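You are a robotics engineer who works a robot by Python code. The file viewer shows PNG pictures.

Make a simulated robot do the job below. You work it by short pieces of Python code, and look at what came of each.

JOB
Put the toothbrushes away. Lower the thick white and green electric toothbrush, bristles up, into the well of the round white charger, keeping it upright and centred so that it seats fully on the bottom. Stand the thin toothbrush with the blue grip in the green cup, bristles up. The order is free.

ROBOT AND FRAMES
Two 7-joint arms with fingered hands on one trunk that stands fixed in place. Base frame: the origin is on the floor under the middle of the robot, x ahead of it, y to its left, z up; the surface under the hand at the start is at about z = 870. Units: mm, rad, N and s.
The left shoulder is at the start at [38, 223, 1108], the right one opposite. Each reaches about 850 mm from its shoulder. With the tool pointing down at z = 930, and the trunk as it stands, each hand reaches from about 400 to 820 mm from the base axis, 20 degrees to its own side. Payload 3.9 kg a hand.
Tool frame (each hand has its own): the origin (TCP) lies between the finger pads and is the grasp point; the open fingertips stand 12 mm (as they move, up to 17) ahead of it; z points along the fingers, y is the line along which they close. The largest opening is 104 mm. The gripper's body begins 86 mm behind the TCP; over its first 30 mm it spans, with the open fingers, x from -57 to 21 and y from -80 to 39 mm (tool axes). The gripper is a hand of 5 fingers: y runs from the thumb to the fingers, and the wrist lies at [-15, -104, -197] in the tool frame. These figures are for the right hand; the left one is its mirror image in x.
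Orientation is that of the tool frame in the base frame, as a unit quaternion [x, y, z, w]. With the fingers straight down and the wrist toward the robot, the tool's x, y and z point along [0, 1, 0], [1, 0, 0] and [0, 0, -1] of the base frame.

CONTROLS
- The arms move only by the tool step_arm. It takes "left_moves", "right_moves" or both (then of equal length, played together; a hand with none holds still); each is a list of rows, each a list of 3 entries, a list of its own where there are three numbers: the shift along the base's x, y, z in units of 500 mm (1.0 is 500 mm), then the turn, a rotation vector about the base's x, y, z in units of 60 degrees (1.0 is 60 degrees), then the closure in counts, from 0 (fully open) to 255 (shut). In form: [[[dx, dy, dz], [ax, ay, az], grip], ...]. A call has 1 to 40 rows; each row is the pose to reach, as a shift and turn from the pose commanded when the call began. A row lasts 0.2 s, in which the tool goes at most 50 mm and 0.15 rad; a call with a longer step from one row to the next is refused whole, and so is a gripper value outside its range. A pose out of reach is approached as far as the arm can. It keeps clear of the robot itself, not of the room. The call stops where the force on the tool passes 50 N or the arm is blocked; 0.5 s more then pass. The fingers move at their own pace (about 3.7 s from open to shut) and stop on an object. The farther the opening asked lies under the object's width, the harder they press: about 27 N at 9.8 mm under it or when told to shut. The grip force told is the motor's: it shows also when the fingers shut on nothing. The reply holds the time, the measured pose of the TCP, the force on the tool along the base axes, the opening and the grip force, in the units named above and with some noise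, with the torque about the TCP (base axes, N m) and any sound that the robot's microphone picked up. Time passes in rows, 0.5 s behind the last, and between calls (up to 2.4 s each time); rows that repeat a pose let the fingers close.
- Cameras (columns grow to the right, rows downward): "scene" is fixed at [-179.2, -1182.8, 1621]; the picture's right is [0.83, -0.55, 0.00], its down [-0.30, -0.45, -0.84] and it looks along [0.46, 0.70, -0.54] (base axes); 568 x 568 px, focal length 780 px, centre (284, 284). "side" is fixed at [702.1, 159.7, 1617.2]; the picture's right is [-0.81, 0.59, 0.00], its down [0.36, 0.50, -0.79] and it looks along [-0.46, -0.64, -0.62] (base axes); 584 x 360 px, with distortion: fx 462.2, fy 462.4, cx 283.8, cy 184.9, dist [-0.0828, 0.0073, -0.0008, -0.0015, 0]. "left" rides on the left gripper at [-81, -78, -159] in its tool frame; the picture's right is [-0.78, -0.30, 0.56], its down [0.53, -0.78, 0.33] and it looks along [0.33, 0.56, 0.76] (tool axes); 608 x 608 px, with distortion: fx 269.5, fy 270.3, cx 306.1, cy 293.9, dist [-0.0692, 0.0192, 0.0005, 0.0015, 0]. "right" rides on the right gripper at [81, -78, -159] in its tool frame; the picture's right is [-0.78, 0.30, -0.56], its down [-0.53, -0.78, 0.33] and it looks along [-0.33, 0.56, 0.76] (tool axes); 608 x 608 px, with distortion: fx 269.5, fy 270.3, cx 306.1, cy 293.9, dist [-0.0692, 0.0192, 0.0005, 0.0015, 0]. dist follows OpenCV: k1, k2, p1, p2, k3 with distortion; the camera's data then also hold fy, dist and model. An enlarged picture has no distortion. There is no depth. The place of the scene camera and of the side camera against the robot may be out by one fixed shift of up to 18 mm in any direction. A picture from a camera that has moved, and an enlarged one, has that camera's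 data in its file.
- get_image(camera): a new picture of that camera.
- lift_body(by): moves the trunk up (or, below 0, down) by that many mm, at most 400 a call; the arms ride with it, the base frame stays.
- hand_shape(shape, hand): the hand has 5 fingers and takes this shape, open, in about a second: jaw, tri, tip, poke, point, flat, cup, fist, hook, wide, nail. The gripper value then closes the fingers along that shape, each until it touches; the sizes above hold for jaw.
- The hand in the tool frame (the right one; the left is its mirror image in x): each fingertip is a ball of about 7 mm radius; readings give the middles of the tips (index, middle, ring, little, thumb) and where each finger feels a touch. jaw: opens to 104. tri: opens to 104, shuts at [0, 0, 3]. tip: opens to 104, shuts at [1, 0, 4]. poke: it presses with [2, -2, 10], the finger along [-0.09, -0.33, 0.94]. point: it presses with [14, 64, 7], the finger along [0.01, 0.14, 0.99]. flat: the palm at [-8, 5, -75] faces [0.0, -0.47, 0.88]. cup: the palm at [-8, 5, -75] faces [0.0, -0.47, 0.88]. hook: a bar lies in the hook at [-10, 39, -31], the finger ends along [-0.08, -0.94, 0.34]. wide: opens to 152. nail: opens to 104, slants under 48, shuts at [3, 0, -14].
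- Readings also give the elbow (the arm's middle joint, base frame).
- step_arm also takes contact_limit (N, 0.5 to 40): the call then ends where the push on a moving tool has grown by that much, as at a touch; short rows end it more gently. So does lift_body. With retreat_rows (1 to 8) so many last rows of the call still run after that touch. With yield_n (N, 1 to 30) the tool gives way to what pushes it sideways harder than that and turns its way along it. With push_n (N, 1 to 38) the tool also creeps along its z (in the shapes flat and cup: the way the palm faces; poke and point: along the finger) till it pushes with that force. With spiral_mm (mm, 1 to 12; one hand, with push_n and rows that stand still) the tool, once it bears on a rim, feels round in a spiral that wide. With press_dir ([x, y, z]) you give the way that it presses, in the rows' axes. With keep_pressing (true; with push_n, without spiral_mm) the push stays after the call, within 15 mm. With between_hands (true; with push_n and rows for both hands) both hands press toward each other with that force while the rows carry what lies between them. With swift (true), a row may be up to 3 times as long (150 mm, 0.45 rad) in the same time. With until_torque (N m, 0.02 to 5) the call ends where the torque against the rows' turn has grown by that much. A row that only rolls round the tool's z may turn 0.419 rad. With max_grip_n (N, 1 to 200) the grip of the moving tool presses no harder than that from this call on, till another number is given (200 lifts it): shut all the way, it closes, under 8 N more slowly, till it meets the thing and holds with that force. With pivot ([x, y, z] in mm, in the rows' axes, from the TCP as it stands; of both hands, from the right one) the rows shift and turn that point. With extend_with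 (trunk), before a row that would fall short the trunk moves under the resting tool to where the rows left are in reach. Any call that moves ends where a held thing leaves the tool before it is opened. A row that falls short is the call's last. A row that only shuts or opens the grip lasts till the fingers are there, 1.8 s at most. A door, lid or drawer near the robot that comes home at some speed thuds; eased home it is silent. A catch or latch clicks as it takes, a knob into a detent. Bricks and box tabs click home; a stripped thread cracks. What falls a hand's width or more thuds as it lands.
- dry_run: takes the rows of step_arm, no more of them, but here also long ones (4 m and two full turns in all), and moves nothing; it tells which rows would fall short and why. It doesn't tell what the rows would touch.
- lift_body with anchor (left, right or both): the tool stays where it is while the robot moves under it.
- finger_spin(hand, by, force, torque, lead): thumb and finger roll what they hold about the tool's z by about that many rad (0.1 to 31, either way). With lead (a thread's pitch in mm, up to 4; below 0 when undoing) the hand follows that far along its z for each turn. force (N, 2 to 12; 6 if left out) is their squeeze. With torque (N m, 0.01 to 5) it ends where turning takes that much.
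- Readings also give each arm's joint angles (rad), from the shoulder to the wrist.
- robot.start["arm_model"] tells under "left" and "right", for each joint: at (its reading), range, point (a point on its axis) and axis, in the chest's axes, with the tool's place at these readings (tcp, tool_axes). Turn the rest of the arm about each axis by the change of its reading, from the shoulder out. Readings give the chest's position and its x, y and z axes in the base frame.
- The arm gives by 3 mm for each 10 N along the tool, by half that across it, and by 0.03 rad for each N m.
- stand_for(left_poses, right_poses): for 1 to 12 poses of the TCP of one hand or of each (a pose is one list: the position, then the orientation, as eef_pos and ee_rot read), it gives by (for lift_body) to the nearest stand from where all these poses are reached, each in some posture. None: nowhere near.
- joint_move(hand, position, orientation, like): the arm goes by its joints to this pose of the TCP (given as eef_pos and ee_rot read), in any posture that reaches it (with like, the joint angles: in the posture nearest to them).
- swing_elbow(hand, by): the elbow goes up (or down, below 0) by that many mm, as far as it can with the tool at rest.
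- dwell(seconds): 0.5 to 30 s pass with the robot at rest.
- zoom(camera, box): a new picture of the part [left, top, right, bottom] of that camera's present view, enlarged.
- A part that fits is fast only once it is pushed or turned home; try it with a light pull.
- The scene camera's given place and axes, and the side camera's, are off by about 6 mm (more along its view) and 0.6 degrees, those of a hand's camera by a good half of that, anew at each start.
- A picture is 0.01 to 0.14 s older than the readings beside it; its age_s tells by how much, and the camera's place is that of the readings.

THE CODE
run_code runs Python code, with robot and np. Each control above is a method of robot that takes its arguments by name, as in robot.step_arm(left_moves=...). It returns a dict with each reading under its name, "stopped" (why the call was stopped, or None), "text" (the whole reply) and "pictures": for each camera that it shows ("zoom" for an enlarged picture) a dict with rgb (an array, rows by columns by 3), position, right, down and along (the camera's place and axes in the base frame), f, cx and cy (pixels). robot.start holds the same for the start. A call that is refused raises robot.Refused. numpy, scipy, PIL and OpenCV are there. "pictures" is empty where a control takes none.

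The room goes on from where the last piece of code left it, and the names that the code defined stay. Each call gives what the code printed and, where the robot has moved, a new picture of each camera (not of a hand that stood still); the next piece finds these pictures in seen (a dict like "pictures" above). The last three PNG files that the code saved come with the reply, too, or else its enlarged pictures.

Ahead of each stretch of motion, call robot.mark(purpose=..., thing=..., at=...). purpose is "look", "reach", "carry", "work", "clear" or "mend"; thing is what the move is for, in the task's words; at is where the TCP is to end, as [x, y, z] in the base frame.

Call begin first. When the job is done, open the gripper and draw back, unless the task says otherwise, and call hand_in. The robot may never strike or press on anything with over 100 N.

Request:
begin()

```text
The code runs in /workdir/runs/start0.
t: 0.0
left_eef_pos: [490.9, -29.6, 1093.5]
left_ee_rot: [0.707, 0.707, 0.0, -0.002]
left_contact_force: [0.0, 0.4, -0.1]
left_wrist_torque: [0.01, 0.01, 0.0]
left_grip_width: 103.5
left_grip_force: 0.1
left_shape: jaw
left_fingertips: [[-5.4, 57.5, 3.2], [11.3, 58.8, 3.4], [27.3, 60.2, -0.2], [42.7, 57.3, -18.3], [0.8, -59.2, 2.0]]
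left_joint angles: [2.065, 0.236, -1.463, 1.642, -1.808, 1.635, -1.756]
left_elbow: [335.0, 280.1, 1233.2]
right_eef_pos: [265.8, -390.6, 1160.4]
right_ee_rot: [0.706, 0.708, 0.0, 0.0]
right_contact_force: [0.3, 0.6, -0.2]
right_wrist_torque: [0.0, 0.01, 0.02]
right_grip_width: 103.8
right_grip_force: 0.1
right_shape: jaw
right_fingertips: [[6.4, 58.2, 3.4], [-11.3, 59.2, 4.0], [-28.0, 59.3, -0.2], [-43.2, 56.8, -19.0], [-0.2, -59.2, 1.9]]
right_joint angles: [1.395, 1.641, -0.222, 2.161, 1.866, -1.894, 0.606]
right_elbow: [25.5, -549.1, 1133.7]
trunk travel left (down, up): [-227.0, 164.0]
chest position: [-0.0, -2.7, 1111.5]
chest axes: [[0.9952, 0.0006, -0.0978], [-0.0004, 1.0, 0.002], [0.0978, -0.0019, 0.9952]]
at 0 s; pictures: scene, right, left, side
```

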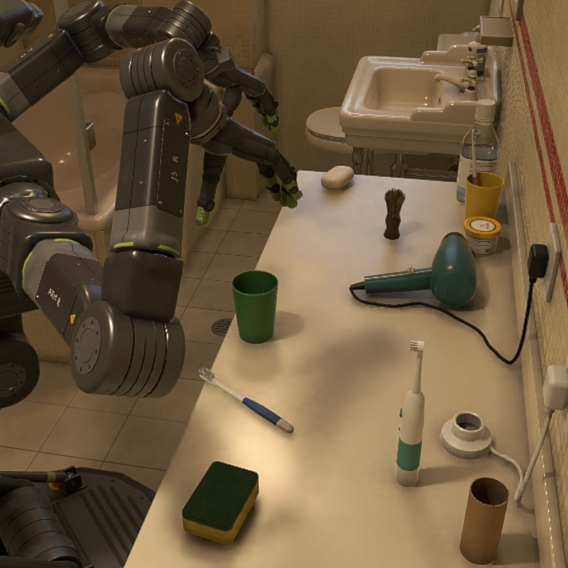

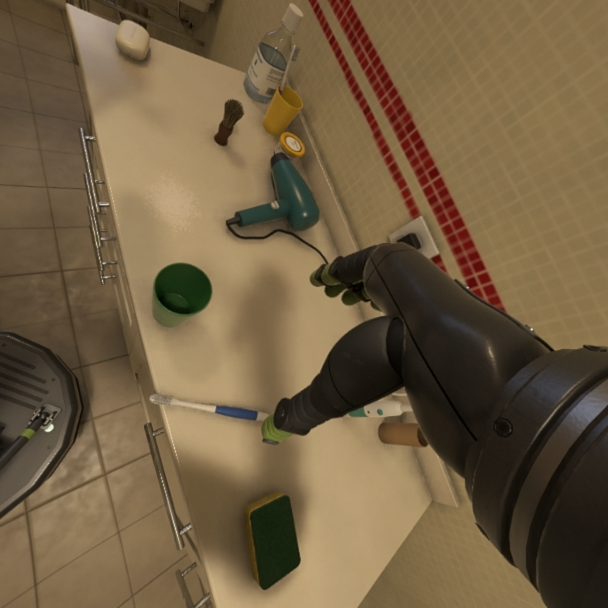

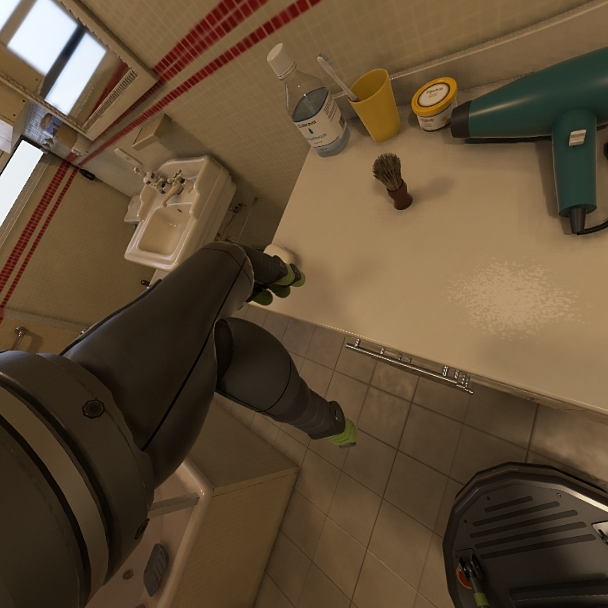

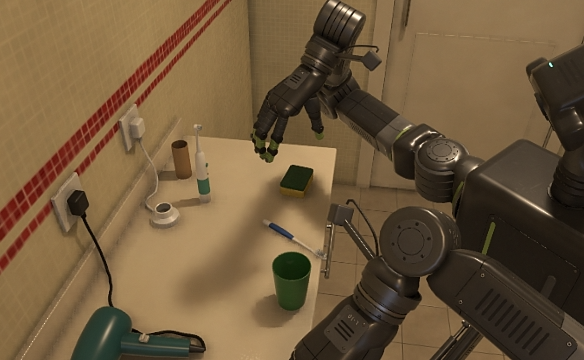

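```python
import json
from PIL import Image
S=robot.start
print(S.keys())
for k,p in S['pictures'].items():
    print(k,{a:(b if a!='rgb' else b.shape) for a,b in p.items()})
print(json.dumps(S['arm_model'],default=str))
Z={}
def zoom(cam,box,name):
    r=robot.zoom(camera=cam,box=box)
    p=r['pictures']['zoom']; Z[name]=p
    Image.fromarray(np.asarray(p['rgb']).astype(np.uint8)).save(name+'.png')
    print(name,{a:(b if a!='rgb' else b.shape) for a,b in p.items()})
    return p
zoom('scene',[360,325,530,495],'sc_el')
zoom('scene',[180,255,330,445],'sc_thin')
zoom('side',[120,110,250,240],'sd_el')
```

```text
dict_keys(['stopped', 'text', 't', 'left_eef_pos', 'left_ee_rot', 'left_contact_force', 'left_wrist_torque', 'left_grip_width', 'left_grip_force', 'left_shape', 'left_fingertips', 'left_joint angles', 'left_elbow', 'right_eef_pos', 'right_ee_rot', 'right_contact_force', 'right_wrist_torque', 'right_grip_width', 'right_grip_force', 'right_shape', 'right_fingertips', 'right_joint angles', 'right_elbow', 'trunk travel left (down, up)', 'chest position', 'chest axes', 'pictures', 'arm_model'])
scene {'position': array([ -179.2, -1182.8,  1621. ]), 'right': array([ 0.835 , -0.5502,  0.    ]), 'down': array([-0.2959, -0.449 , -0.8431]), 'along': array([ 0.4639,  0.704 , -0.5377]), 'f': 780.3, 'cx': 284.0, 'cy': 284.0, 'age_s': 0.042, 'rgb': (568, 568, 3)}
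right {'position': array([ 188.3, -310.6, 1320.7]), 'right': array([ 0.2973, -0.7758,  0.5566]), 'down': array([-0.7762, -0.5358, -0.3322]), 'along': array([ 0.5559, -0.3333, -0.7615]), 'f': 269.5, 'cx': 306.1, 'cy': 293.9, 'fy': 270.3, 'dist': array([-0.0692,  0.0192,  0.0005,  0.0015,  0.    ]), 'model': 'radial', 'age_s': 0.017, 'rgb': (608, 608, 3)}
left {'position': array([ 412.6, -111.8, 1252.8]), 'right': array([-0.2966, -0.7752, -0.5578]), 'down': array([-0.7771,  0.5354, -0.3307]), 'along': array([ 0.555 ,  0.3354, -0.7612]), 'f': 269.5, 'cx': 306.1, 'cy': 293.9, 'fy': 270.3, 'dist': array([-0.0692,  0.0192,  0.0005,  0.0015,  0.    ]), 'model': 'radial', 'age_s': 0.017, 'rgb': (608, 608, 3)}
side {'position': array([ 702.1,  159.7, 1617.2]), 'right': array([-0.8094,  0.5873,  0.    ]), 'down': array([ 0.3621,  0.4991, -0.7872]), 'along': array([-0.4623, -0.6372, -0.6166]), 'f': 462.2, 'cx': 283.8, 'cy': 184.9, 'fy': 462.4, 'dist': array([-0.0828,  0.0073, -0.0008, -0.0015,  0.    ]), 'model': 'radial', 'age_s': 0.037, 'rgb': (360, 584, 3)}
{"left": {"at": [2.06525, 0.23579, -1.46259, 1.64201, -1.80886, 1.63468, -1.75528], "range": [[-1.15192, 2.96706], [-0.40143, 2.56563], [-2.56563, 2.56563], [0.03491, 2.51327], [-2.86234, 2.86234], [-2.00713, 2.00713], [-3.00197, 3.00197]], "point": [[39.5, 155.7, 0.3], [39.5, 225.2, 0.1], [123.6, 248.3, 45.5], [322.9, 282.7, 155.4], [349.1, 191.1, 181.7], [367.9, -10.5, 217.5], [405.1, -10.6, 177.0]], "axis": [[-0.0002, -1.0, 0.002], [-0.4749, 0.0018, 0.8801], [-0.8558, -0.2344, -0.4613], [0.4943, -0.1068, -0.8627], [-0.0916, 0.9805, -0.1739], [0.7235, 0.1855, 0.6649], [-0.677, 0.0021, 0.736]], "slides": [false, false, false, false, false, false, false], "tcp": [491.1, -26.1, 31.4], "tool_axes": [[-0.0001, 1.0, -0.003], [0.9952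, 0.0004, 0.0977], [0.0977, -0.003, -0.9952]]}, "right": {"at": [1.39452, 1.63991, -0.22166, 2.16019, 1.86646, -1.89298, 0.60598], "range": [[-1.15192, 2.96706], [-0.40143, 2.56563], [-2.56563, 2.56563], [0.03491, 2.51327], [-2.86234, 2.86234], [-2.00713, 2.00713], [-3.00197, 3.00197]], "point": [[39.4, -151.3, 0.9], [39.4, -220.9, 1.0], [32.7, -318.9, 2.4], [24.8, -547.9, 24.1], [62.7, -512.1, 108.0], [136.6, -400.4, 264.0], [173.8, -400.5, 223.5]], "axis": [[-0.0002, -1.0, 0.002], [-0.1749, -0.0019, -0.9846], [-0.0682, -0.9976, 0.014], [-0.9197, 0.0683, 0.3865], [0.3593, 0.5433, 0.7588], [0.4193, -0.8203, 0.3889], [0.677, -0.0028, -0.7359]], "slides": [false, false, false, false, false, false, false], "tcp": [259.8, -386.1, 77.9], "tool_axes": [[-0.0002, 1.0, -0.004], [0.9952, 0.0005, 0.0978], [0.0978, -0.0039, -0.9952]]}}
sc_el {'position': array([ -179.2, -1182.8,  1621. ]), 'right': array([ 0.835 , -0.5502,  0.    ]), 'down': array([-0.2959, -0.449 , -0.8431]), 'along': array([ 0.4639,  0.704 , -0.5377]), 'f': 2607.1, 'cx': -253.9, 'cy': -137.0, 'age_s': 0.042, 'rgb': (568, 568, 3)}
sc_thin {'position': array([ -179.2, -1182.8,  1621. ]), 'right': array([ 0.835 , -0.5502,  0.    ]), 'down': array([-0.2959, -0.449 , -0.8431]), 'along': array([ 0.4639,  0.704 , -0.5377]), 'f': 2332.6, 'cx': 370.7, 'cy': 86.7, 'age_s': 0.042, 'rgb': (568, 568, 3)}
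sd_el {'position': array([ 702.1,  159.7, 1617.2]), 'right': array([-0.8094,  0.5873,  0.    ]), 'down': array([ 0.3621,  0.4991, -0.7872]), 'along': array([-0.4623, -0.6372, -0.6166]), 'f': 1264.5, 'cx': 564.6, 'cy': 206.9, 'age_s': 0.037, 'rgb': (359, 584, 3)}
at 0 s; pictures: sc_el.png, sc_thin.png, sd_el.png
```

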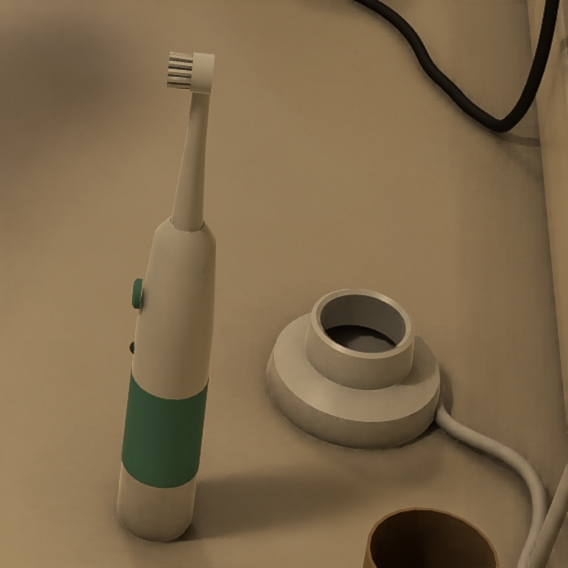

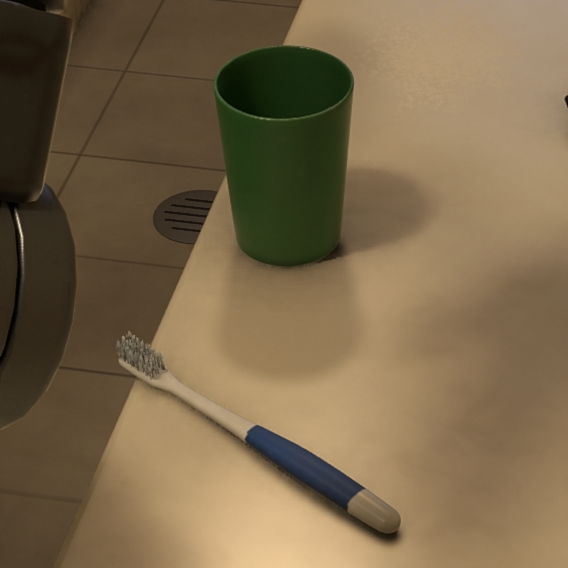

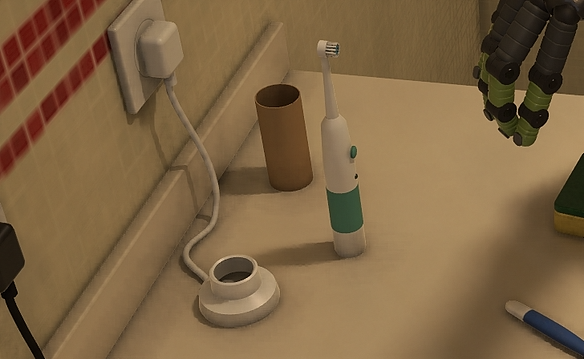

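```python
zoom('side',[245,205,345,315],'sd_thin')
zoom('right',[135,250,295,440],'r_thin')
zoom('right',[335,370,445,470],'r_el')
```

```text
sd_thin {'position': array([ 702.1,  159.7, 1617.2]), 'right': array([-0.8094,  0.5873,  0.    ]), 'down': array([ 0.3621,  0.4991, -0.7872]), 'along': array([-0.4623, -0.6372, -0.6166]), 'f': 1494.4, 'cx': 255.0, 'cy': -65.2, 'age_s': 0.037, 'rgb': (359, 584, 3)}
r_thin {'position': array([ 188.3, -310.6, 1320.7]), 'right': array([ 0.2973, -0.7758,  0.5566]), 'down': array([-0.7762, -0.5358, -0.3322]), 'along': array([ 0.5559, -0.3333, -0.7615]), 'f': 831.0, 'cx': 597.3, 'cy': 139.1, 'age_s': 0.017, 'rgb': (608, 608, 3)}
r_el {'position': array([ 188.3, -310.6, 1320.7]), 'right': array([ 0.2973, -0.7758,  0.5566]), 'down': array([-0.7762, -0.5358, -0.3322]), 'along': array([ 0.5559, -0.3333, -0.7615]), 'f': 1423.2, 'cx': -153.4, 'cy': -379.4, 'age_s': 0.017, 'rgb': (608, 608, 3)}
at 0 s; pictures: sd_thin.png, r_thin.png, r_el.png
```

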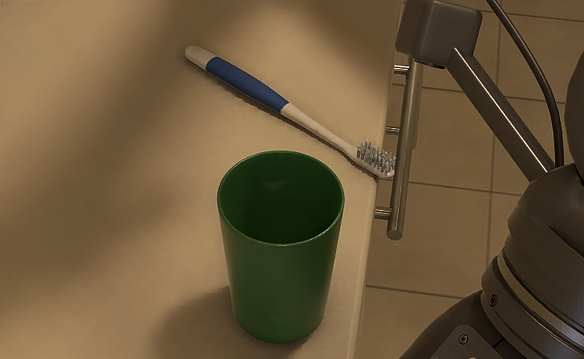

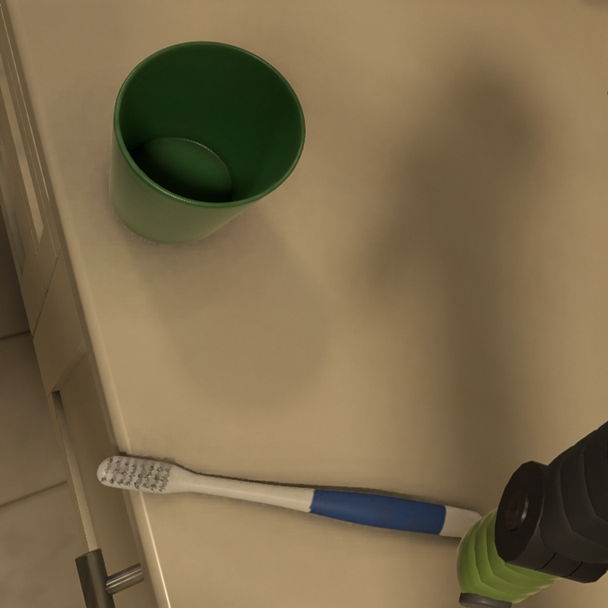

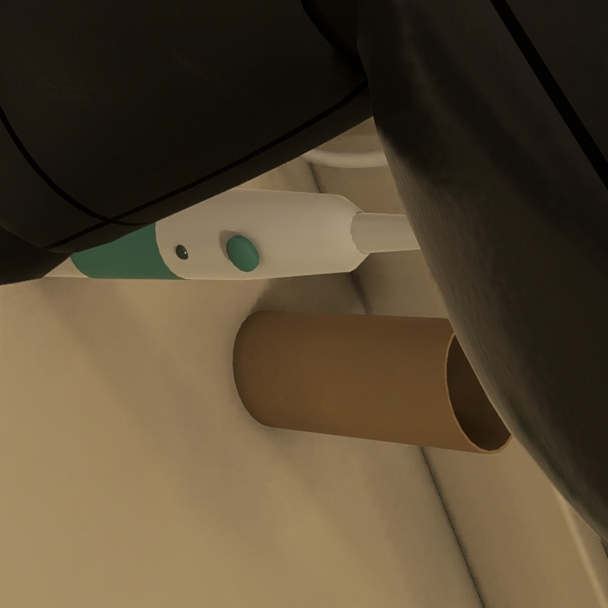

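```python
import cv2
from scipy.spatial.transform import Rotation as Rot
np.set_printoptions(precision=2,suppress=True,linewidth=150)
def ray(p,u,v):
    f=p['f'];fy=p.get('fy',f)
    if 'dist' in p and p['dist'] is not None:
        K=np.array([[f,0,p['cx']],[0,fy,p['cy']],[0,0,1]])
        x,y=cv2.undistortPoints(np.array([[[u,v]]],float),K,np.array(p['dist'],float))[0,0]
    else:
        x=(u-p['cx'])/f;y=(v-p['cy'])/fy
    d=np.array(p['along'])+x*np.array(p['right'])+y*np.array(p['down'])
    return np.array(p['position'],float),d/np.linalg.norm(d)
def proj(p,X):
    X=np.atleast_2d(np.array(X,float))-np.array(p['position'])
    c=np.stack([X@np.array(p['right']),X@np.array(p['down']),X@np.array(p['along'])],1)
    f=p['f'];fy=p.get('fy',f)
    K=np.array([[f,0,p['cx']],[0,fy,p['cy']],[0,0,1]])
    d=np.array(p['dist'],float) if p.get('dist') is not None else np.zeros(5)
    return cv2.projectPoints(c.reshape(-1,1,3),np.zeros(3),np.zeros(3),K,d)[0].reshape(-1,2)
def onz(p,u,v,z):
    o,d=ray(p,u,v);return o+d*(z-o[2])/d[2]
def tri(*obs):
    A=np.zeros((3,3));b=np.zeros(3);R=[]
    for p,u,v in obs:
        o,d=ray(p,u,v);M=np.eye(3)-np.outer(d,d);A+=M;b+=M@o;R.append((o,M))
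    X=np.linalg.solve(A,b)
    return X,np.array([np.linalg.norm(M@(X-o)) for o,M in R])
print('cup rim',tri((Z['sc_thin'],284.5,82),(Z['sd_thin'],281,197.5),(Z['r_thin'],209.5,124)))
print('cup rim sc+sd',tri((Z['sc_thin'],284.5,82),(Z['sd_thin'],281,197.5)))
print('cup rim sc+r',tri((Z['sc_thin'],284.5,82),(Z['r_thin'],209.5,124)))
print('cup rim sd+r',tri((Z['sd_thin'],281,197.5),(Z['r_thin'],209.5,124)))
print('blue neck',tri((Z['sc_thin'],250,433),(Z['sd_thin'],285,107),(Z['r_thin'],312,501)))
print('blue tail',tri((Z['sc_thin'],355,499),(Z['sd_thin'],210,63),(Z['r_thin'],443,520)))
print('tail',tri((Z['sc_thin'],399,524),(Z['sd_thin'],186,50)))
print('head',tri((Z['sc_thin'],118,360),(Z['sd_thin'],396,174),(Z['r_thin'],97,470)))
print('button',tri((Z['sc_el'],137,294),(Z['sd_el'],353,152),(Z['r_el'],243,253)))
print('led',tri((Z['sc_el'],132,348),(Z['sd_el'],356,176),(Z['r_el'],181,252)))
print('neck base',tri((Z['sc_el'],187,224),(Z['sd_el'],333,117),(Z['r_el'],360,232)))
print('head',tri((Z['sc_el'],203,73),(Z['sd_el'],322,48)))
print('well top',tri((Z['sc_el'],362,323),(Z['sd_el'],234,269)))
print('tube top',tri((S['pictures']['scene'],488,491),(Z['sd_el'],278,96)))
print('el base',tri((Z['sc_el'],155,515),(Z['sd_el'],350,247)))
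```

```text
cup rim (array([ 344.84, -300.69,  967.87]), array([3.5 , 4.  , 7.08]))
cup rim sc+sd (array([ 347.86, -302.3 ,  970.01]), array([0.5, 0.5]))
cup rim sc+r (array([ 344.18, -298.45,  966.49]), array([5.16, 5.16]))
cup rim sd+r (array([ 343.06, -301.17,  965.03]), array([5.31, 5.31]))
blue neck (array([ 241.  , -434.74,  875.11]), array([3.28, 3.09, 5.98]))
blue tail (array([ 257.69, -502.71,  875.59]), array([3.27, 3.46, 6.06]))
tail (array([ 268.29, -525.75,  875.94]), array([0.86, 0.86]))
head (array([ 217.45, -342.98,  870.29]), array([3.16, 2.37, 5.34]))
button (array([ 326.12, -667.67,  981.05]), array([4.1 , 1.61, 5.12]))
led (array([ 326.21, -667.6 ,  954.82]), array([4.2 , 1.49, 5.32]))
neck base (array([ 336.33, -677.96, 1016.24]), array([4.38, 1.33, 4.82]))
head (array([ 339.7 , -676.63, 1084.65]), array([0.4, 0.4]))
well top (array([ 451.15, -669.34,  909.08]), array([1.1, 1.1]))
tube top (array([ 335.68, -804.87,  969.52]), array([1.62, 1.62]))
el base (array([ 339.68, -677.41,  873.33]), array([1.42, 1.42]))
at 0 s; pictures: none, as the robot has not moved
```

```python
from PIL import ImageDraw
def tipsw(r,h):
    R=Rot.from_quat(r[h+'_ee_rot']).as_matrix()
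    return np.array(r[h+'_fingertips'])@R.T+np.array(r[h+'_eef_pos'])
def overlay(p,pts,name,rad=None,lines=None):
    im=Image.fromarray(np.asarray(p['rgb']).astype(np.uint8));d=ImageDraw.Draw(im)
    if pts is not None:
        for X in np.atleast_2d(pts):
            u,v=proj(p,X)[0]
            d.line([u-3,v,u+3,v],fill=(255,0,0));d.line([u,v-3,u,v+3],fill=(255,0,0))
            if rad:
                rr=rad*p['f']/((X-p['position'])@p['along']);d.ellipse([u-rr,v-rr,u+rr,v+rr],outline=(255,0,0))
    for L in lines or []:
        d.line([tuple(q) for q in proj(p,L)],fill=(0,255,255))
    im.save(name+'.png')
T=np.vstack([tipsw(S,'left'),tipsw(S,'right')]);print(T)
overlay(zoom('scene',[185,105,315,235],'sc_f'),T,'sc_f',7)
overlay(zoom('side',[240,105,340,170],'sd_f'),T,'sd_f',7)
overlay(zoom('right',[220,250,420,460],'r_f'),T,'r_f',7)
```

```text
[[ 548.39  -34.99 1090.12]
 [ 549.69  -18.29 1089.97]
 [ 551.1    -2.3  1093.61]
 [ 548.25   13.05 1111.76]
 [ 431.69  -28.79 1091.67]
 [ 323.98 -384.04 1157.  ]
 [ 325.03 -401.73 1156.4 ]
 [ 325.18 -418.43 1160.6 ]
 [ 322.72 -433.64 1179.4 ]
 [ 206.6  -390.97 1158.5 ]]
sc_f {'position': array([ -179.2, -1182.8,  1621. ]), 'right': array([ 0.83, -0.55,  0.  ]), 'down': array([-0.3 , -0.45, -0.84]), 'along': array([ 0.46,  0.7 , -0.54]), 'f': 3409.2, 'cx': 432.6, 'cy': 782.1, 'age_s': 0.042, 'rgb': (568, 568, 3)}
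sd_f {'position': array([ 702.1,  159.7, 1617.2]), 'right': array([-0.81,  0.59,  0.  ]), 'down': array([ 0.36,  0.5 , -0.79]), 'along': array([-0.46, -0.64, -0.62]), 'f': 2547.7, 'cx': 257.2, 'cy': 441.6, 'age_s': 0.037, 'rgb': (359, 584, 3)}
r_f {'position': array([ 188.3, -310.6, 1320.7]), 'right': array([ 0.3 , -0.78,  0.56]), 'down': array([-0.78, -0.54, -0.33]), 'along': array([ 0.56, -0.33, -0.76]), 'f': 760.7, 'cx': 263.8, 'cy': 125.0, 'age_s': 0.017, 'rgb': (608, 608, 3)}
at 0 s; pictures: sc_f.png, sd_f.png, r_f.png
```

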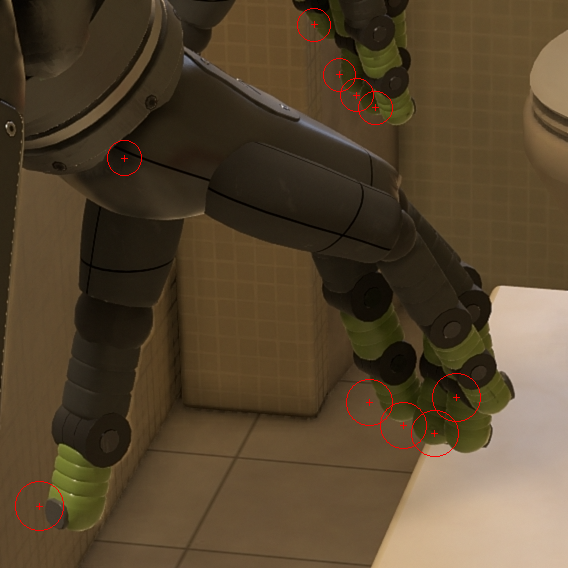

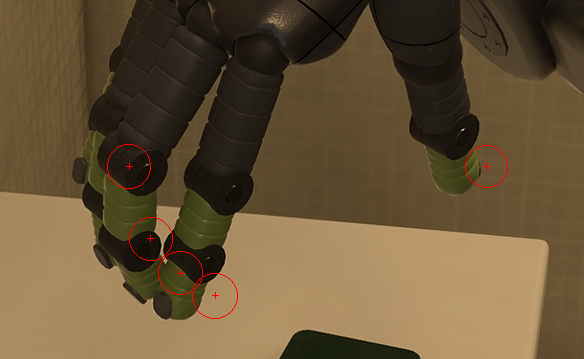

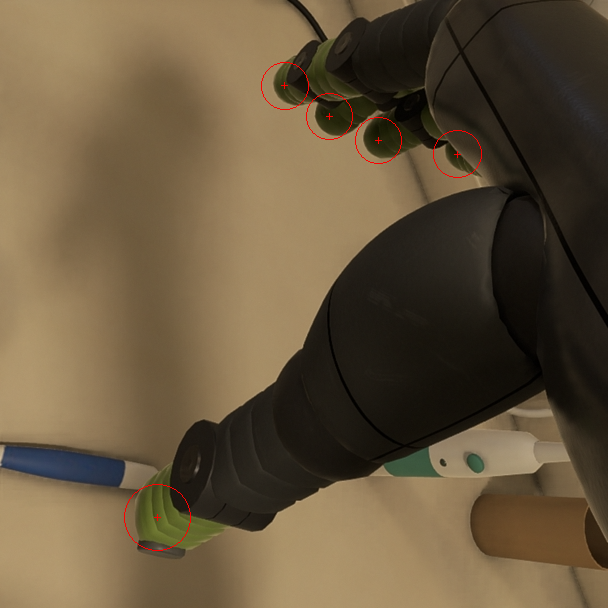

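```python
zoom('scene',[340,175,510,345],'sc_h')
zoom('right',[205,85,335,245],'r_h')
zoom('left',[360,30,608,260],'l_h')
```

```text
sc_h {'position': array([ -179.2, -1182.8,  1621. ]), 'right': array([ 0.83, -0.55,  0.  ]), 'down': array([-0.3 , -0.45, -0.84]), 'along': array([ 0.46,  0.7 , -0.54]), 'f': 2607.1, 'cx': -187.1, 'cy': 364.2, 'age_s': 0.042, 'rgb': (568, 568, 3)}
r_h {'position': array([ 188.3, -310.6, 1320.7]), 'right': array([ 0.3 , -0.78,  0.56]), 'down': array([-0.78, -0.54, -0.33]), 'along': array([ 0.56, -0.33, -0.76]), 'f': 967.4, 'cx': 441.3, 'cy': 783.6, 'age_s': 0.017, 'rgb': (608, 608, 3)}
l_h {'position': array([ 412.6, -111.8, 1252.8]), 'right': array([-0.3 , -0.78, -0.56]), 'down': array([-0.78,  0.54, -0.33]), 'along': array([ 0.56,  0.34, -0.76]), 'f': 615.8, 'cx': -123.6, 'cy': 662.7, 'age_s': 0.017, 'rgb': (608, 608, 3)}
at 0 s; pictures: sc_h.png, r_h.png, l_h.png
```

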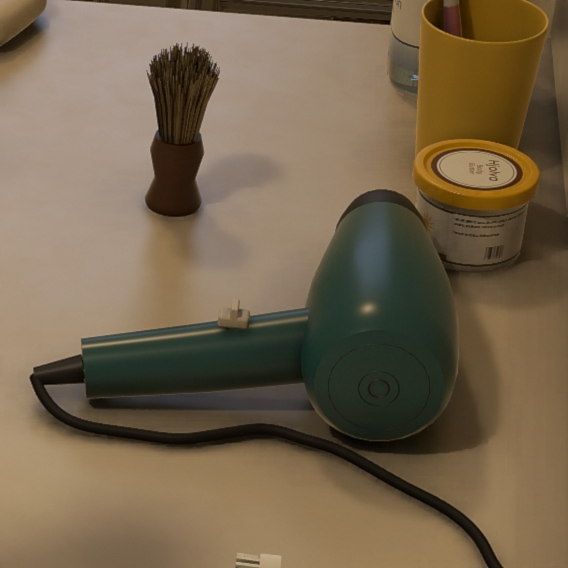

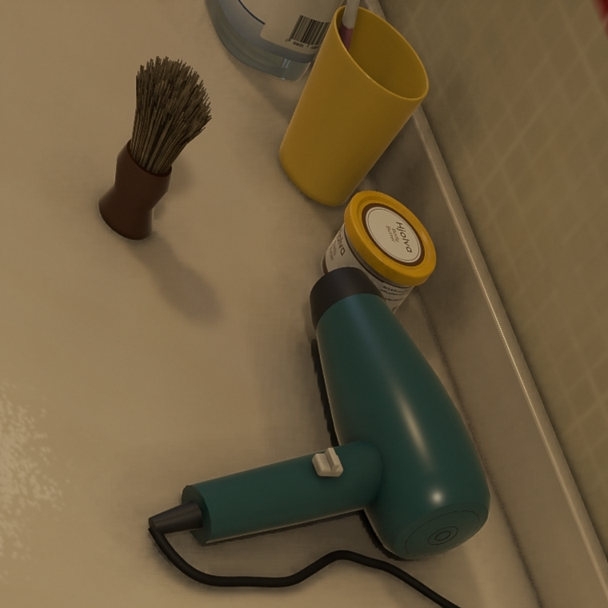

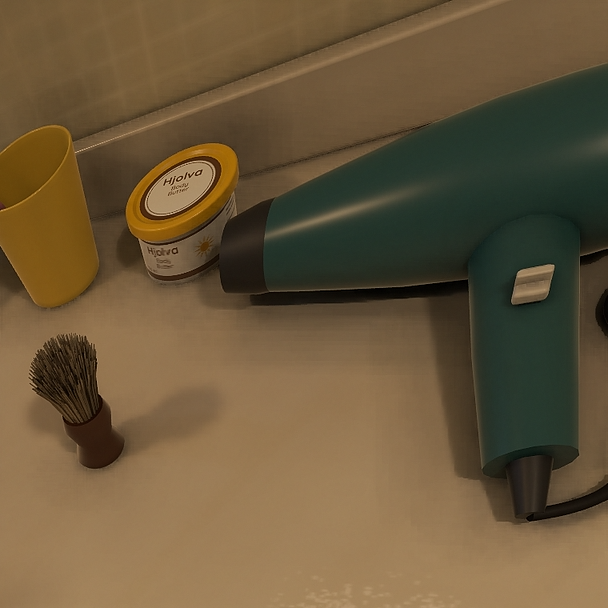

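```python
zoom('scene',[195,350,297,452],'sc_t2')
zoom('side',[255,210,335,265],'sd_t2')
zoom('right',[145,345,275,475],'r_t2')
```

```text
sc_t2 {'position': array([ -179.2, -1182.8,  1621. ]), 'right': array([ 0.83, -0.55,  0.  ]), 'down': array([-0.3 , -0.45, -0.84]), 'along': array([ 0.46,  0.7 , -0.54]), 'f': 4345.1, 'cx': 495.6, 'cy': -367.5, 'age_s': 0.042, 'rgb': (568, 568, 3)}
sd_t2 {'position': array([ 702.1,  159.7, 1617.2]), 'right': array([-0.81,  0.59,  0.  ]), 'down': array([ 0.36,  0.5 , -0.79]), 'along': array([-0.46, -0.64, -0.62]), 'f': 3005.4, 'cx': 218.5, 'cy': -163.5, 'age_s': 0.037, 'rgb': (359, 584, 3)}
r_t2 {'position': array([ 188.3, -310.6, 1320.7]), 'right': array([ 0.3 , -0.78,  0.56]), 'down': array([-0.78, -0.54, -0.33]), 'along': array([ 0.56, -0.33, -0.76]), 'f': 1184.6, 'cx': 745.0, 'cy': -224.9, 'age_s': 0.017, 'rgb': (608, 608, 3)}
at 0 s; pictures: sc_t2.png, sd_t2.png, r_t2.png
```

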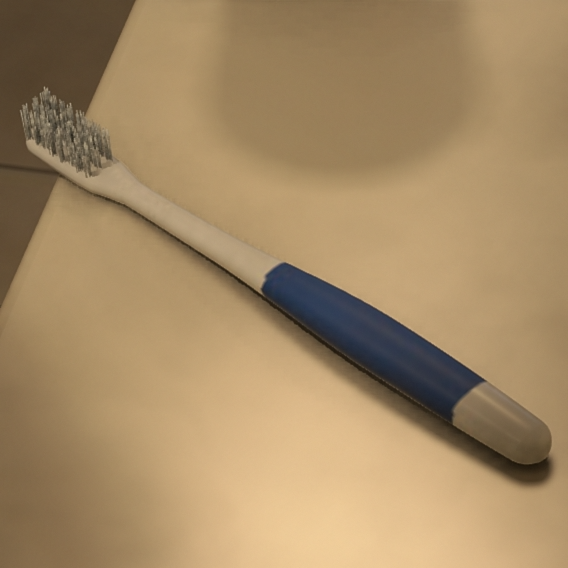

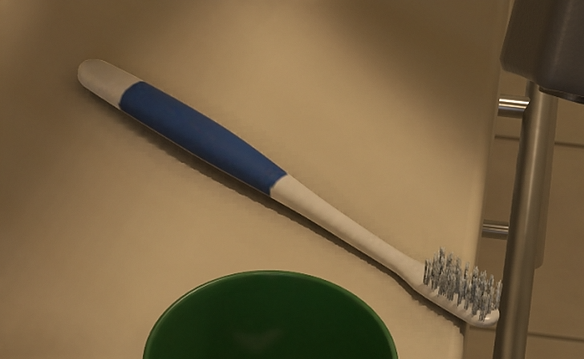

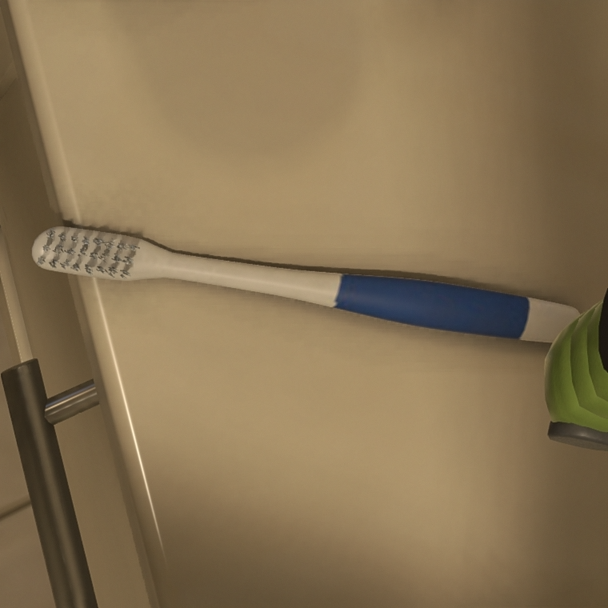

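```python
from scipy.optimize import least_squares
camof=lambda n:{'sc':'scene','sd':'side','r':'right','l':'left'}[n.split('_')[0]]
feat={
'cup':[('sc_thin',284.5,82),('sd_thin',281,197.5),('r_thin',210.5,123)],
'bn':[('sc_t2',273,276),('sd_t2',279,184),('r_t2',338,291)],
'bt':[('sc_t2',467,398),('sd_t2',129,94),('r_t2',527,319)],
'headtip':[('sc_t2',36,137),('sd_t2',496,318),('r_t2',32,247)],
'button':[('sc_el',137,294),('sd_el',353,152),('r_el',243,253)],
'led':[('sc_el',132,348),('sd_el',356,176),('r_el',181,252)],
'neckb':[('sc_el',187,224),('sd_el',333,117),('r_el',360,232)],
'elhead':[('sc_el',203,73),('sd_el',322,48)],
'well':[('sc_el',362,323),('sd_el',234,269)],
'tail':[('sc_t2',548,449),('sd_t2',80,67)],
'jar':[('sc_h',476,168),('r_h',392,234),('l_h',180,187)],
'cord':[('sc_h',34,376),('r_h',151,523),('l_h',530,515)],
'switch':[('sc_h',236,304),('r_h',331,459),('l_h',534,281)],
'dryback':[('sc_h',379,388),('r_h',442,535)],
'shave':[('sc_h',178,138),('r_h',149,160),('l_h',85,413)],
}
known=[('sc_f',T[9],80,507),('sc_f',T[5],405,402),('sc_f',T[7],470,432),('sc_f',T[8],491,394),('sc_f',T[0],398,108),
('sd_f',T[9],455,172),('sd_f',T[5],181,299),('sd_f',T[6],146,278),
('r_f',T[9],161,520),('r_f',T[5],294,83),('r_f',T[6],335,117),('r_f',T[7],383,139)]
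def corr(p,cam,x):
    i=['scene','side','right','left'].index(cam)
    t=x[3+6*i:6+6*i];w=x[6+6*i:9+6*i]
    A=np.stack([p['right'],p['down'],p['along']],1)
    q=dict(p);q['position']=np.array(p['position'])+A@t+(x[:3] if i<2 else 0)
    B=A@Rot.from_rotvec(w*np.pi/180).as_matrix()
    q['right'],q['down'],q['along']=B.T
    return q
names=list(feat)
def solveBA():
    global names
    names=list(feat)
    X0=np.concatenate([tri(*[(Z[n],u,v) for n,u,v in feat[k]])[0] for k in names])
    sig=np.array([10,10,10]+[3,3,5,.35,.35,.35]*2+[2,2,3,.2,.2,.2]*2)
    def res(x):
        r=list(x[:27]/sig)
        for j,k in enumerate(names):
            X=x[27+3*j:30+3*j]
            for n,u,v in feat[k]:
                r+=list((proj(corr(Z[n],camof(n),x),X)[0]-[u,v])/1.5)
        for n,X,u,v in known:
            r+=list((proj(corr(Z[n],camof(n),x),X)[0]-[u,v])/4)
        return np.array(r)
    s=least_squares(res,np.concatenate([np.zeros(27),X0]))
    cov=np.linalg.inv(s.jac.T@s.jac);sd=np.sqrt(np.diag(cov))
    print('cost',s.cost,len(s.fun));print(s.x[:3]);print(s.x[3:27].reshape(4,6))
    P={k:s.x[27+3*j:30+3*j] for j,k in enumerate(names)}
    for j,k in enumerate(names):print(k,P[k],sd[27+3*j:30+3*j])
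    print(np.round(s.fun[27:],1))
    return s.x[:27],P
CX,P=solveBA()
def C(n):return corr(Z[n],camof(n),CX)
```

```text
cost 32.045502450277624 133
[-8.18  6.42 -3.16]
[[ 0.06  0.34  0.59  0.14 -0.04  0.28]
 [ 0.99 -0.07 -0.28  0.28 -0.02 -0.06]
 [-1.5   0.33  0.66  0.03  0.01  0.03]
 [ 0.02 -1.12  0.65 -0.04  0.07  0.  ]]
cup [ 337.46 -296.79  970.9 ] [0.8  0.8  1.17]
bn [ 234.58 -429.65  878.71] [0.82 0.84 1.36]
bt [ 250.57 -497.16  879.93] [0.84 0.92 1.35]
headtip [ 212.73 -339.39  874.09] [0.82 0.83 1.44]
button [ 319.05 -660.83  983.14] [0.89 1.21 1.16]
led [ 319.21 -660.77  956.9 ] [0.93 1.24 1.24]
neckb [ 329.41 -671.11 1018.02] [0.87 1.22 1.08]
elhead [ 328.71 -671.9  1085.22] [1.19 1.45 1.24]
well [ 440.05 -663.94  910.06] [1.43 1.49 1.67]
tail [ 257.48 -520.99  877.97] [0.9 1.  1.4]
jar [ 831.33 -303.4   927.31] [2.89 1.37 2.15]
cord [ 534.87 -288.06  888.12] [1.56 1.11 1.89]
switch [ 616.73 -344.53  929.38] [1.8  1.1  1.77]
dryback [ 639.98 -427.03  915.93] [2.02 1.21 1.92]
shave [ 727.2  -171.7   919.85] [2.62 1.57 2.24]
[-0.2  0.5  1.1  0.   0.8 -0.6  1.   0.2  0.3 -0.8 -1.1 -0.1  2.1  0.3  1.6 -1.6 -2.1 -0.4 -1.8 -0.9 -1.   1.6  1.5  0.9 -0.  -0.1 -0.3  0.6  0.1
  0.2 -0.2 -0.1 -0.3  0.9  0.3  0.2 -0.5  0.1 -0.9  0.4  0.3 -0.   0.2 -0.1  0.5  0.1 -0.   0.  -0.1 -0.  -0.6  0.  -0.9  0.   0.1 -0.2  1.1 -0.6
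  0.6  1.2  0.9 -1.4  0.4  1.4 -0.3  1.  -1.3  1.9 -0.6 -1.  -0.3 -1.7 -0.1  0.2  0.2 -0.2  0.5 -0.3 -1.   0.2  0.3 -0.5 -1.1 -0.2 -0.3 -0.1  0.
 -0.   0.3  0.4  0.3  0.2 -0.1 -0.2 -0.2  0.2  0.1 -0.3  0.7 -0.5 -1.1  0.5 -0.2 -0.4  0.1  0.2]
at 0 s; pictures: none, as the robot has not moved
```

```python
def circ(c,r,n=60):
    a=np.linspace(0,2*np.pi,n);return np.array(c,float)+np.stack([r*np.cos(a),r*np.sin(a),0*a],1)
zoom('scene',[388,385,498,495],'sc_c')
zoom('side',[135,170,235,232],'sd_c')
zt=871
L=[circ([440,-664,910],19.5),circ([440,-664,910],16.5),circ([440,-664,zt],33),circ([329.3,-671.3,zt+2],13.5),circ([329.3,-671.3,897],14),circ([329.3,-671.3,940],14.5)]
overlay(C('sc_c'),None,'a',lines=L);overlay(C('sd_c'),None,'b',lines=L)
L=[circ([337.5,-296.8,971],36),circ([337.5,-296.8,zt],28)]
overlay(C('r_thin'),None,'c1',lines=L);overlay(C('sc_thin'),None,'c2',lines=L);overlay(C('sd_thin'),None,'c3',lines=L)
def cat(ns,out,scale=1):
    ims=[Image.open(n+'.png') for n in ns]
    im=Image.new('RGB',(sum(i.width for i in ims),max(i.height for i in ims)));x=0
    for i in ims: im.paste(i,(x,0));x+=i.width
    if scale!=1: im=im.resize((int(im.width*scale),int(im.height*scale)),Image.LANCZOS)
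    im.save(out+'.png')
cat(['sc_c','sd_c'],'o0');cat(['a','b'],'o1');cat(['c1','c2','c3'],'o2')
```

```text
sc_c {'position': array([ -179.2, -1182.8,  1621. ]), 'right': array([ 0.83, -0.55,  0.  ]), 'down': array([-0.3 , -0.45, -0.84]), 'along': array([ 0.46,  0.7 , -0.54]), 'f': 4029.1, 'cx': -537.0, 'cy': -521.5, 'age_s': 0.042, 'rgb': (568, 568, 3)}
sd_c {'position': array([ 702.1,  159.7, 1617.2]), 'right': array([-0.81,  0.59,  0.  ]), 'down': array([ 0.36,  0.5 , -0.79]), 'along': array([-0.46, -0.64, -0.62]), 'f': 2658.8, 'cx': 863.9, 'cy': 85.8, 'age_s': 0.037, 'rgb': (359, 584, 3)}
at 0 s; pictures: o0.png, o1.png, o2.png
```

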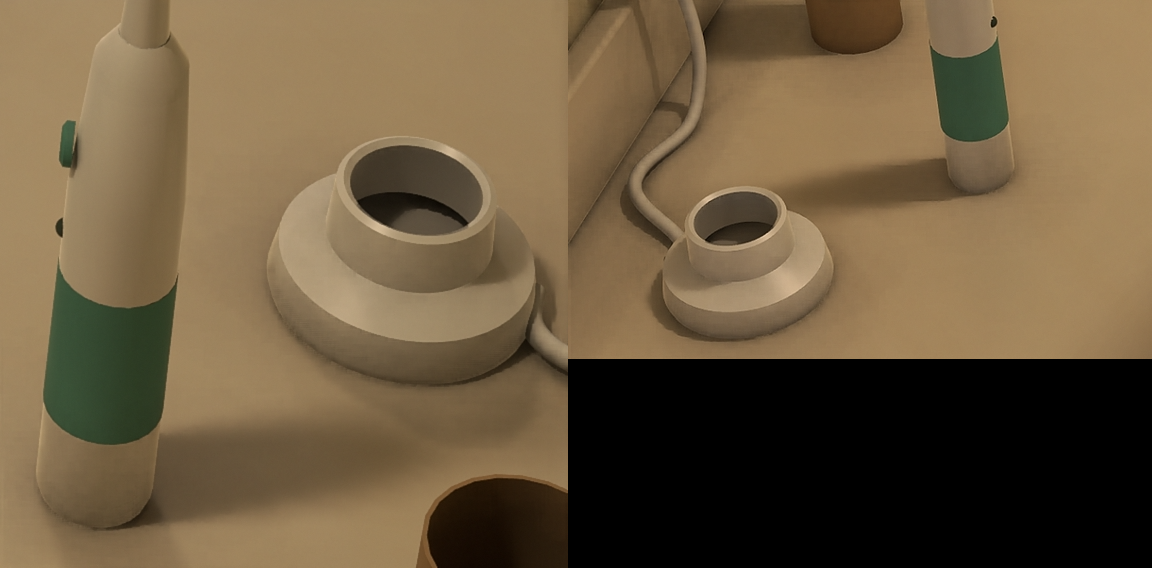

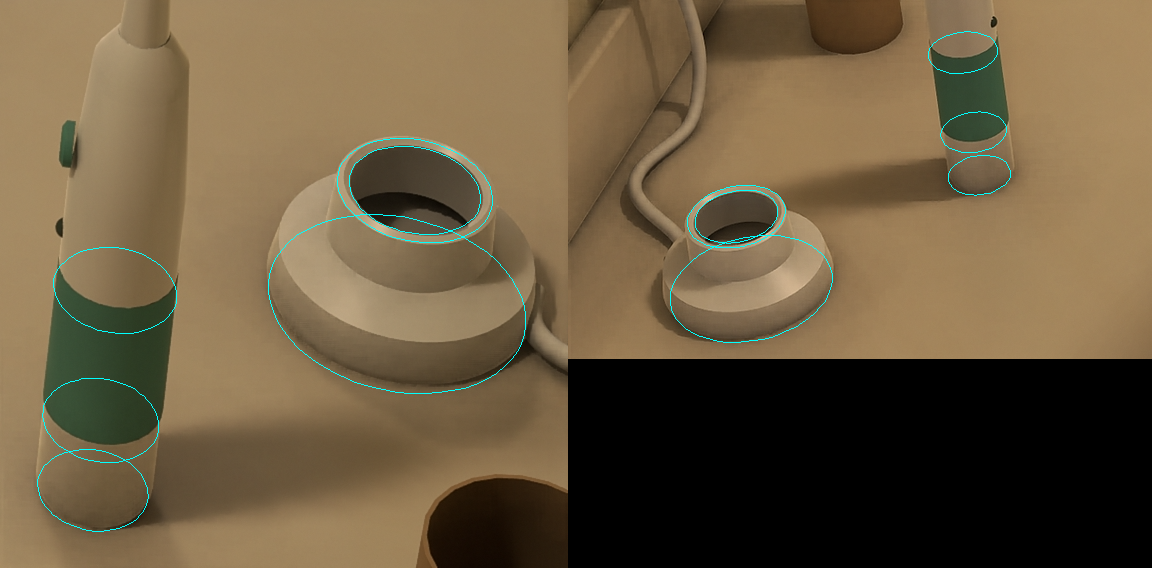

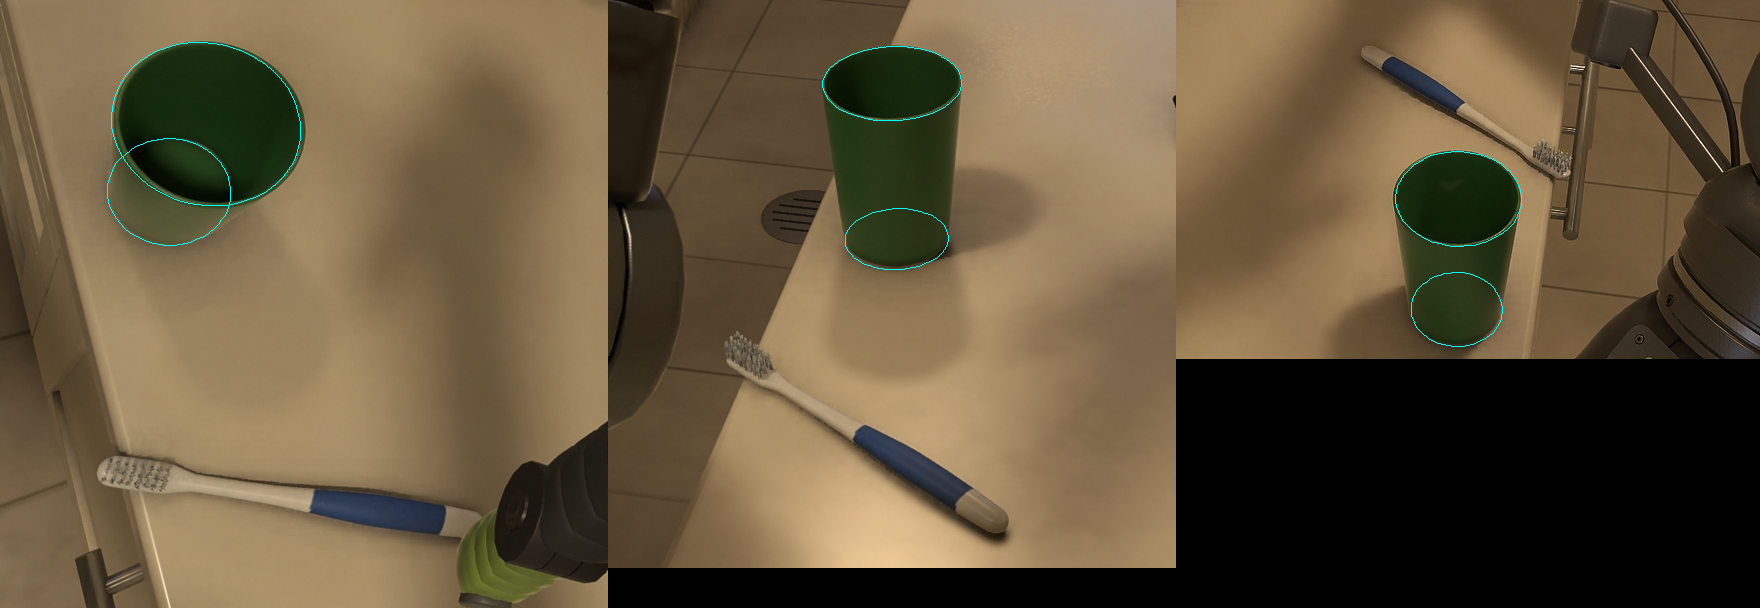

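```python
AM=S['arm_model']['right']
def fk_all(q,chest):
    cp,cA=chest
    R=np.eye(3);t=np.zeros(3);pts=[];ax=[]
    for i in range(7):
        p=np.array(AM['point'][i]);a=np.array(AM['axis'][i]);a=a/np.linalg.norm(a)
        pts.append(R@p+t);ax.append(R@a)
        Ri=Rot.from_rotvec(a*(q[i]-AM['at'][i])).as_matrix()
        t=R@(p-Ri@p)+t;R=R@Ri
    tcp=R@np.array(AM['tcp'])+t;TA=R@np.array(AM['tool_axes']).T
    return cp+cA@tcp,cA@TA,np.array(pts)@cA.T+cp,np.array(ax)@cA.T
chest=(np.array(S['chest position']),np.array(S['chest axes']).T)
q0=np.array(S['right_joint angles'])
print(fk_all(q0,chest)[:3])
for e in [2.0,2.2,2.3,2.4,2.513]:
    q=q0.copy();q[3]=e;p=fk_all(q,chest)[2];print(e,np.linalg.norm(p[5]-p[1]))
up=np.array([0,0,1.])
tail=np.array([256.6,-521.3,876]);hd=np.array([212.6,-339.4,874.]);h=hd-tail;h[2]=0;h/=np.linalg.norm(h);print(h)
def Rxz(x,z):
    x=np.array(x,float);z=np.array(z,float);z/=np.linalg.norm(z);x=x-z*(x@z);x/=np.linalg.norm(x)
    return Rot.from_matrix(np.stack([x,np.cross(z,x),z],1))
def Rside(az,pitch=0):
    a=np.radians(az);p=np.radians(pitch)
    return Rxz(up,[np.cos(a)*np.cos(p),np.sin(a)*np.cos(p),-np.sin(p)])
Rg=Rxz(h,-up)
pg=tail+h*133;pg[2]=870
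cmd_p=np.array(S['right_eef_pos']);cmd_R=Rot.from_quat(S['right_ee_rot'])
def row(p,R,g):
    return [list(map(float,(np.array(p)-cmd_p)/500)),list(map(float,(R*cmd_R.inv()).as_rotvec()/(np.pi/3))),g]
print(robot.dry_run(right_moves=[row(pg+[0,0,200],Rg,0),row(pg+[0,0,100],Rg,0),row(pg+[0,0,50],Rg,0),row(pg,Rg,0)])['text'])
pose=lambda p,R:list(map(float,p))+list(map(float,R.as_quat()))
PS=[pose(pg,Rg),pose(pg+[0,0,60],Rg),pose([335,-315,1130],Rside(95)),pose([335,-315,1010],Rside(95)),pose([329,-671,970],Rside(-45)),pose([440,-664,990],Rside(-45))]
print(robot.stand_for(right_poses=PS))
```

```text
(array([ 265.98, -389.1 , 1162.72]), array([[ 0.,  1., -0.],
       [ 1., -0., -0.],
       [-0., -0., -1.]]), array([[  39.36, -153.98, 1108.24],
       [  39.4 , -223.58, 1108.2 ],
       [  32.8 , -321.58, 1110.08],
       [  26.91, -550.61, 1132.05],
       [  72.83, -514.9 , 1211.88],
       [ 161.65, -403.37, 1360.03],
       [ 194.69, -403.48, 1316.07]]))
2.0 374.64177858061885
2.2 322.2076865579495
2.3 294.77575425257976
2.4 266.6318286718189
2.513 234.0719409704867
[-0.24  0.97  0.  ]
right hand would fall short: row 3, 4 (row 3: joint 4 at its end (1 is at the shoulder); short by 51.0 mm and 0.0 rad; the last pose is in reach with the trunk moved by 50.0 mm; with extend_with the robot looks for a place from which the rows are in reach)
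right fingertips at the last pose, as now bent (base frame): [[280.0, -371.0, 870.0], [285.0, -388.0, 869.0], [288.0, -404.0, 873.0], [290.0, -419.0, 892.0], [167.0, -404.0, 871.0]]
{'stopped': None, 'text': 'by: 100.0', 'by': 100.0, 'pictures': {}}
at 0 s; pictures: scene, side
```

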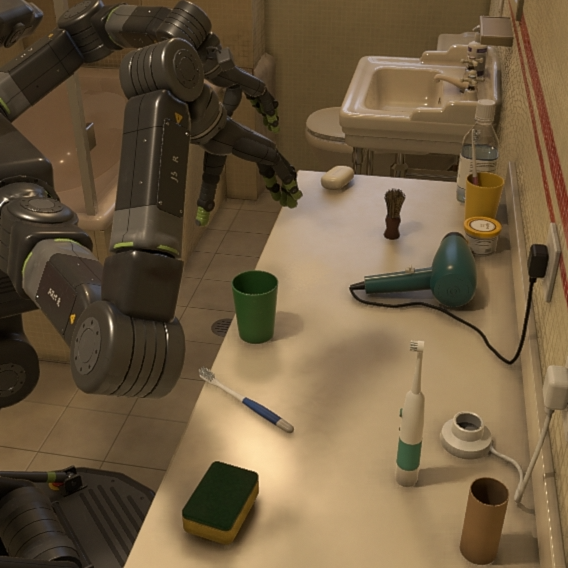

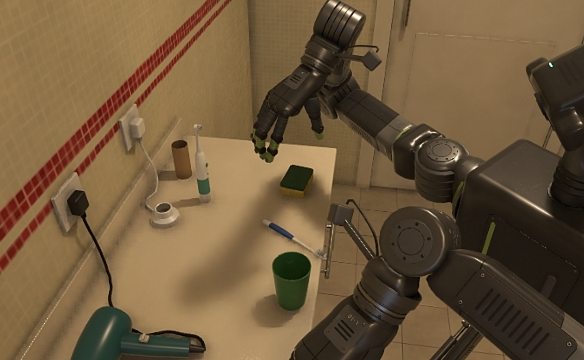

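```python
robot.mark(purpose='reach',thing='thin toothbrush with the blue grip',at=[225,-392,870])
r=robot.hand_shape(shape='nail',hand='right');print(r['text'])
zoom('scene',[185,105,315,235],'sc_f2');zoom('side',[240,70,350,170],'sd_f2');zoom('right',[220,230,440,450],'r_f2')
```

```text
t: 0.9
left_eef_pos: [490.9, -29.4, 1093.6]
left_ee_rot: [0.707, 0.707, -0.001, -0.002]
left_contact_force: [-0.9, -0.6, 1.2]
left_wrist_torque: [-0.02, 0.01, -0.01]
left_grip_width: 103.5
left_grip_force: 0.1
left_shape: jaw
left_fingertips: [[-5.4, 57.5, 3.2], [11.3, 58.8, 3.4], [27.3, 60.2, -0.2], [42.7, 57.3, -18.3], [0.8, -59.2, 2.0]]
left_joint angles: [2.065, 0.236, -1.463, 1.641, -1.808, 1.635, -1.758]
left_elbow: [335.0, 280.1, 1233.2]
right_eef_pos: [265.4, -390.7, 1160.3]
right_ee_rot: [0.707, 0.708, 0.001, 0.0]
right_contact_force: [-1.3, 1.0, 1.4]
right_wrist_torque: [0.02, 0.02, 0.02]
right_grip_width: 103.1
right_grip_force: 0.1
right_shape: nail
right_fingertips: [[0.6, 57.8, 3.3], [-9.3, -4.1, -42.0], [-25.1, -7.7, -49.6], [-36.3, -9.7, -55.1], [-0.2, -59.2, 1.9]]
right_joint angles: [1.395, 1.642, -0.223, 2.159, 1.868, -1.89, 0.606]
right_elbow: [25.0, -549.4, 1132.3]
trunk travel left (down, up): [-227.0, 164.0]
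chest position: [-0.2, -2.7, 1111.5]
chest axes: [[0.9952, 0.0001, -0.0977], [0.0001, 1.0, 0.002], [0.0977, -0.002, 0.9952]]
sc_f2 {'position': array([ -179.2, -1182.8,  1621. ]), 'right': array([ 0.83, -0.55,  0.  ]), 'down': array([-0.3 , -0.45, -0.84]), 'along': array([ 0.46,  0.7 , -0.54]), 'f': 3409.2, 'cx': 432.6, 'cy': 782.1, 'age_s': 0.042, 'rgb': (568, 568, 3)}
sd_f2 {'position': array([ 702.1,  159.7, 1617.2]), 'right': array([-0.81,  0.59,  0.  ]), 'down': array([ 0.36,  0.5 , -0.79]), 'along': array([-0.46, -0.64, -0.62]), 'f': 1649.6, 'cx': 251.3, 'cy': 412.6, 'age_s': 0.037, 'rgb': (359, 584, 3)}
r_f2 {'position': array([ 188. , -310.8, 1320.8]), 'right': array([ 0.3 , -0.78,  0.56]), 'down': array([-0.78, -0.54, -0.33]), 'along': array([ 0.56, -0.33, -0.76]), 'f': 721.9, 'cx': 237.7, 'cy': 175.4, 'age_s': 0.017, 'rgb': (608, 608, 3)}
at 1 s; pictures: scene, side, sc_f2.png, sd_f2.png, r_f2.png
```

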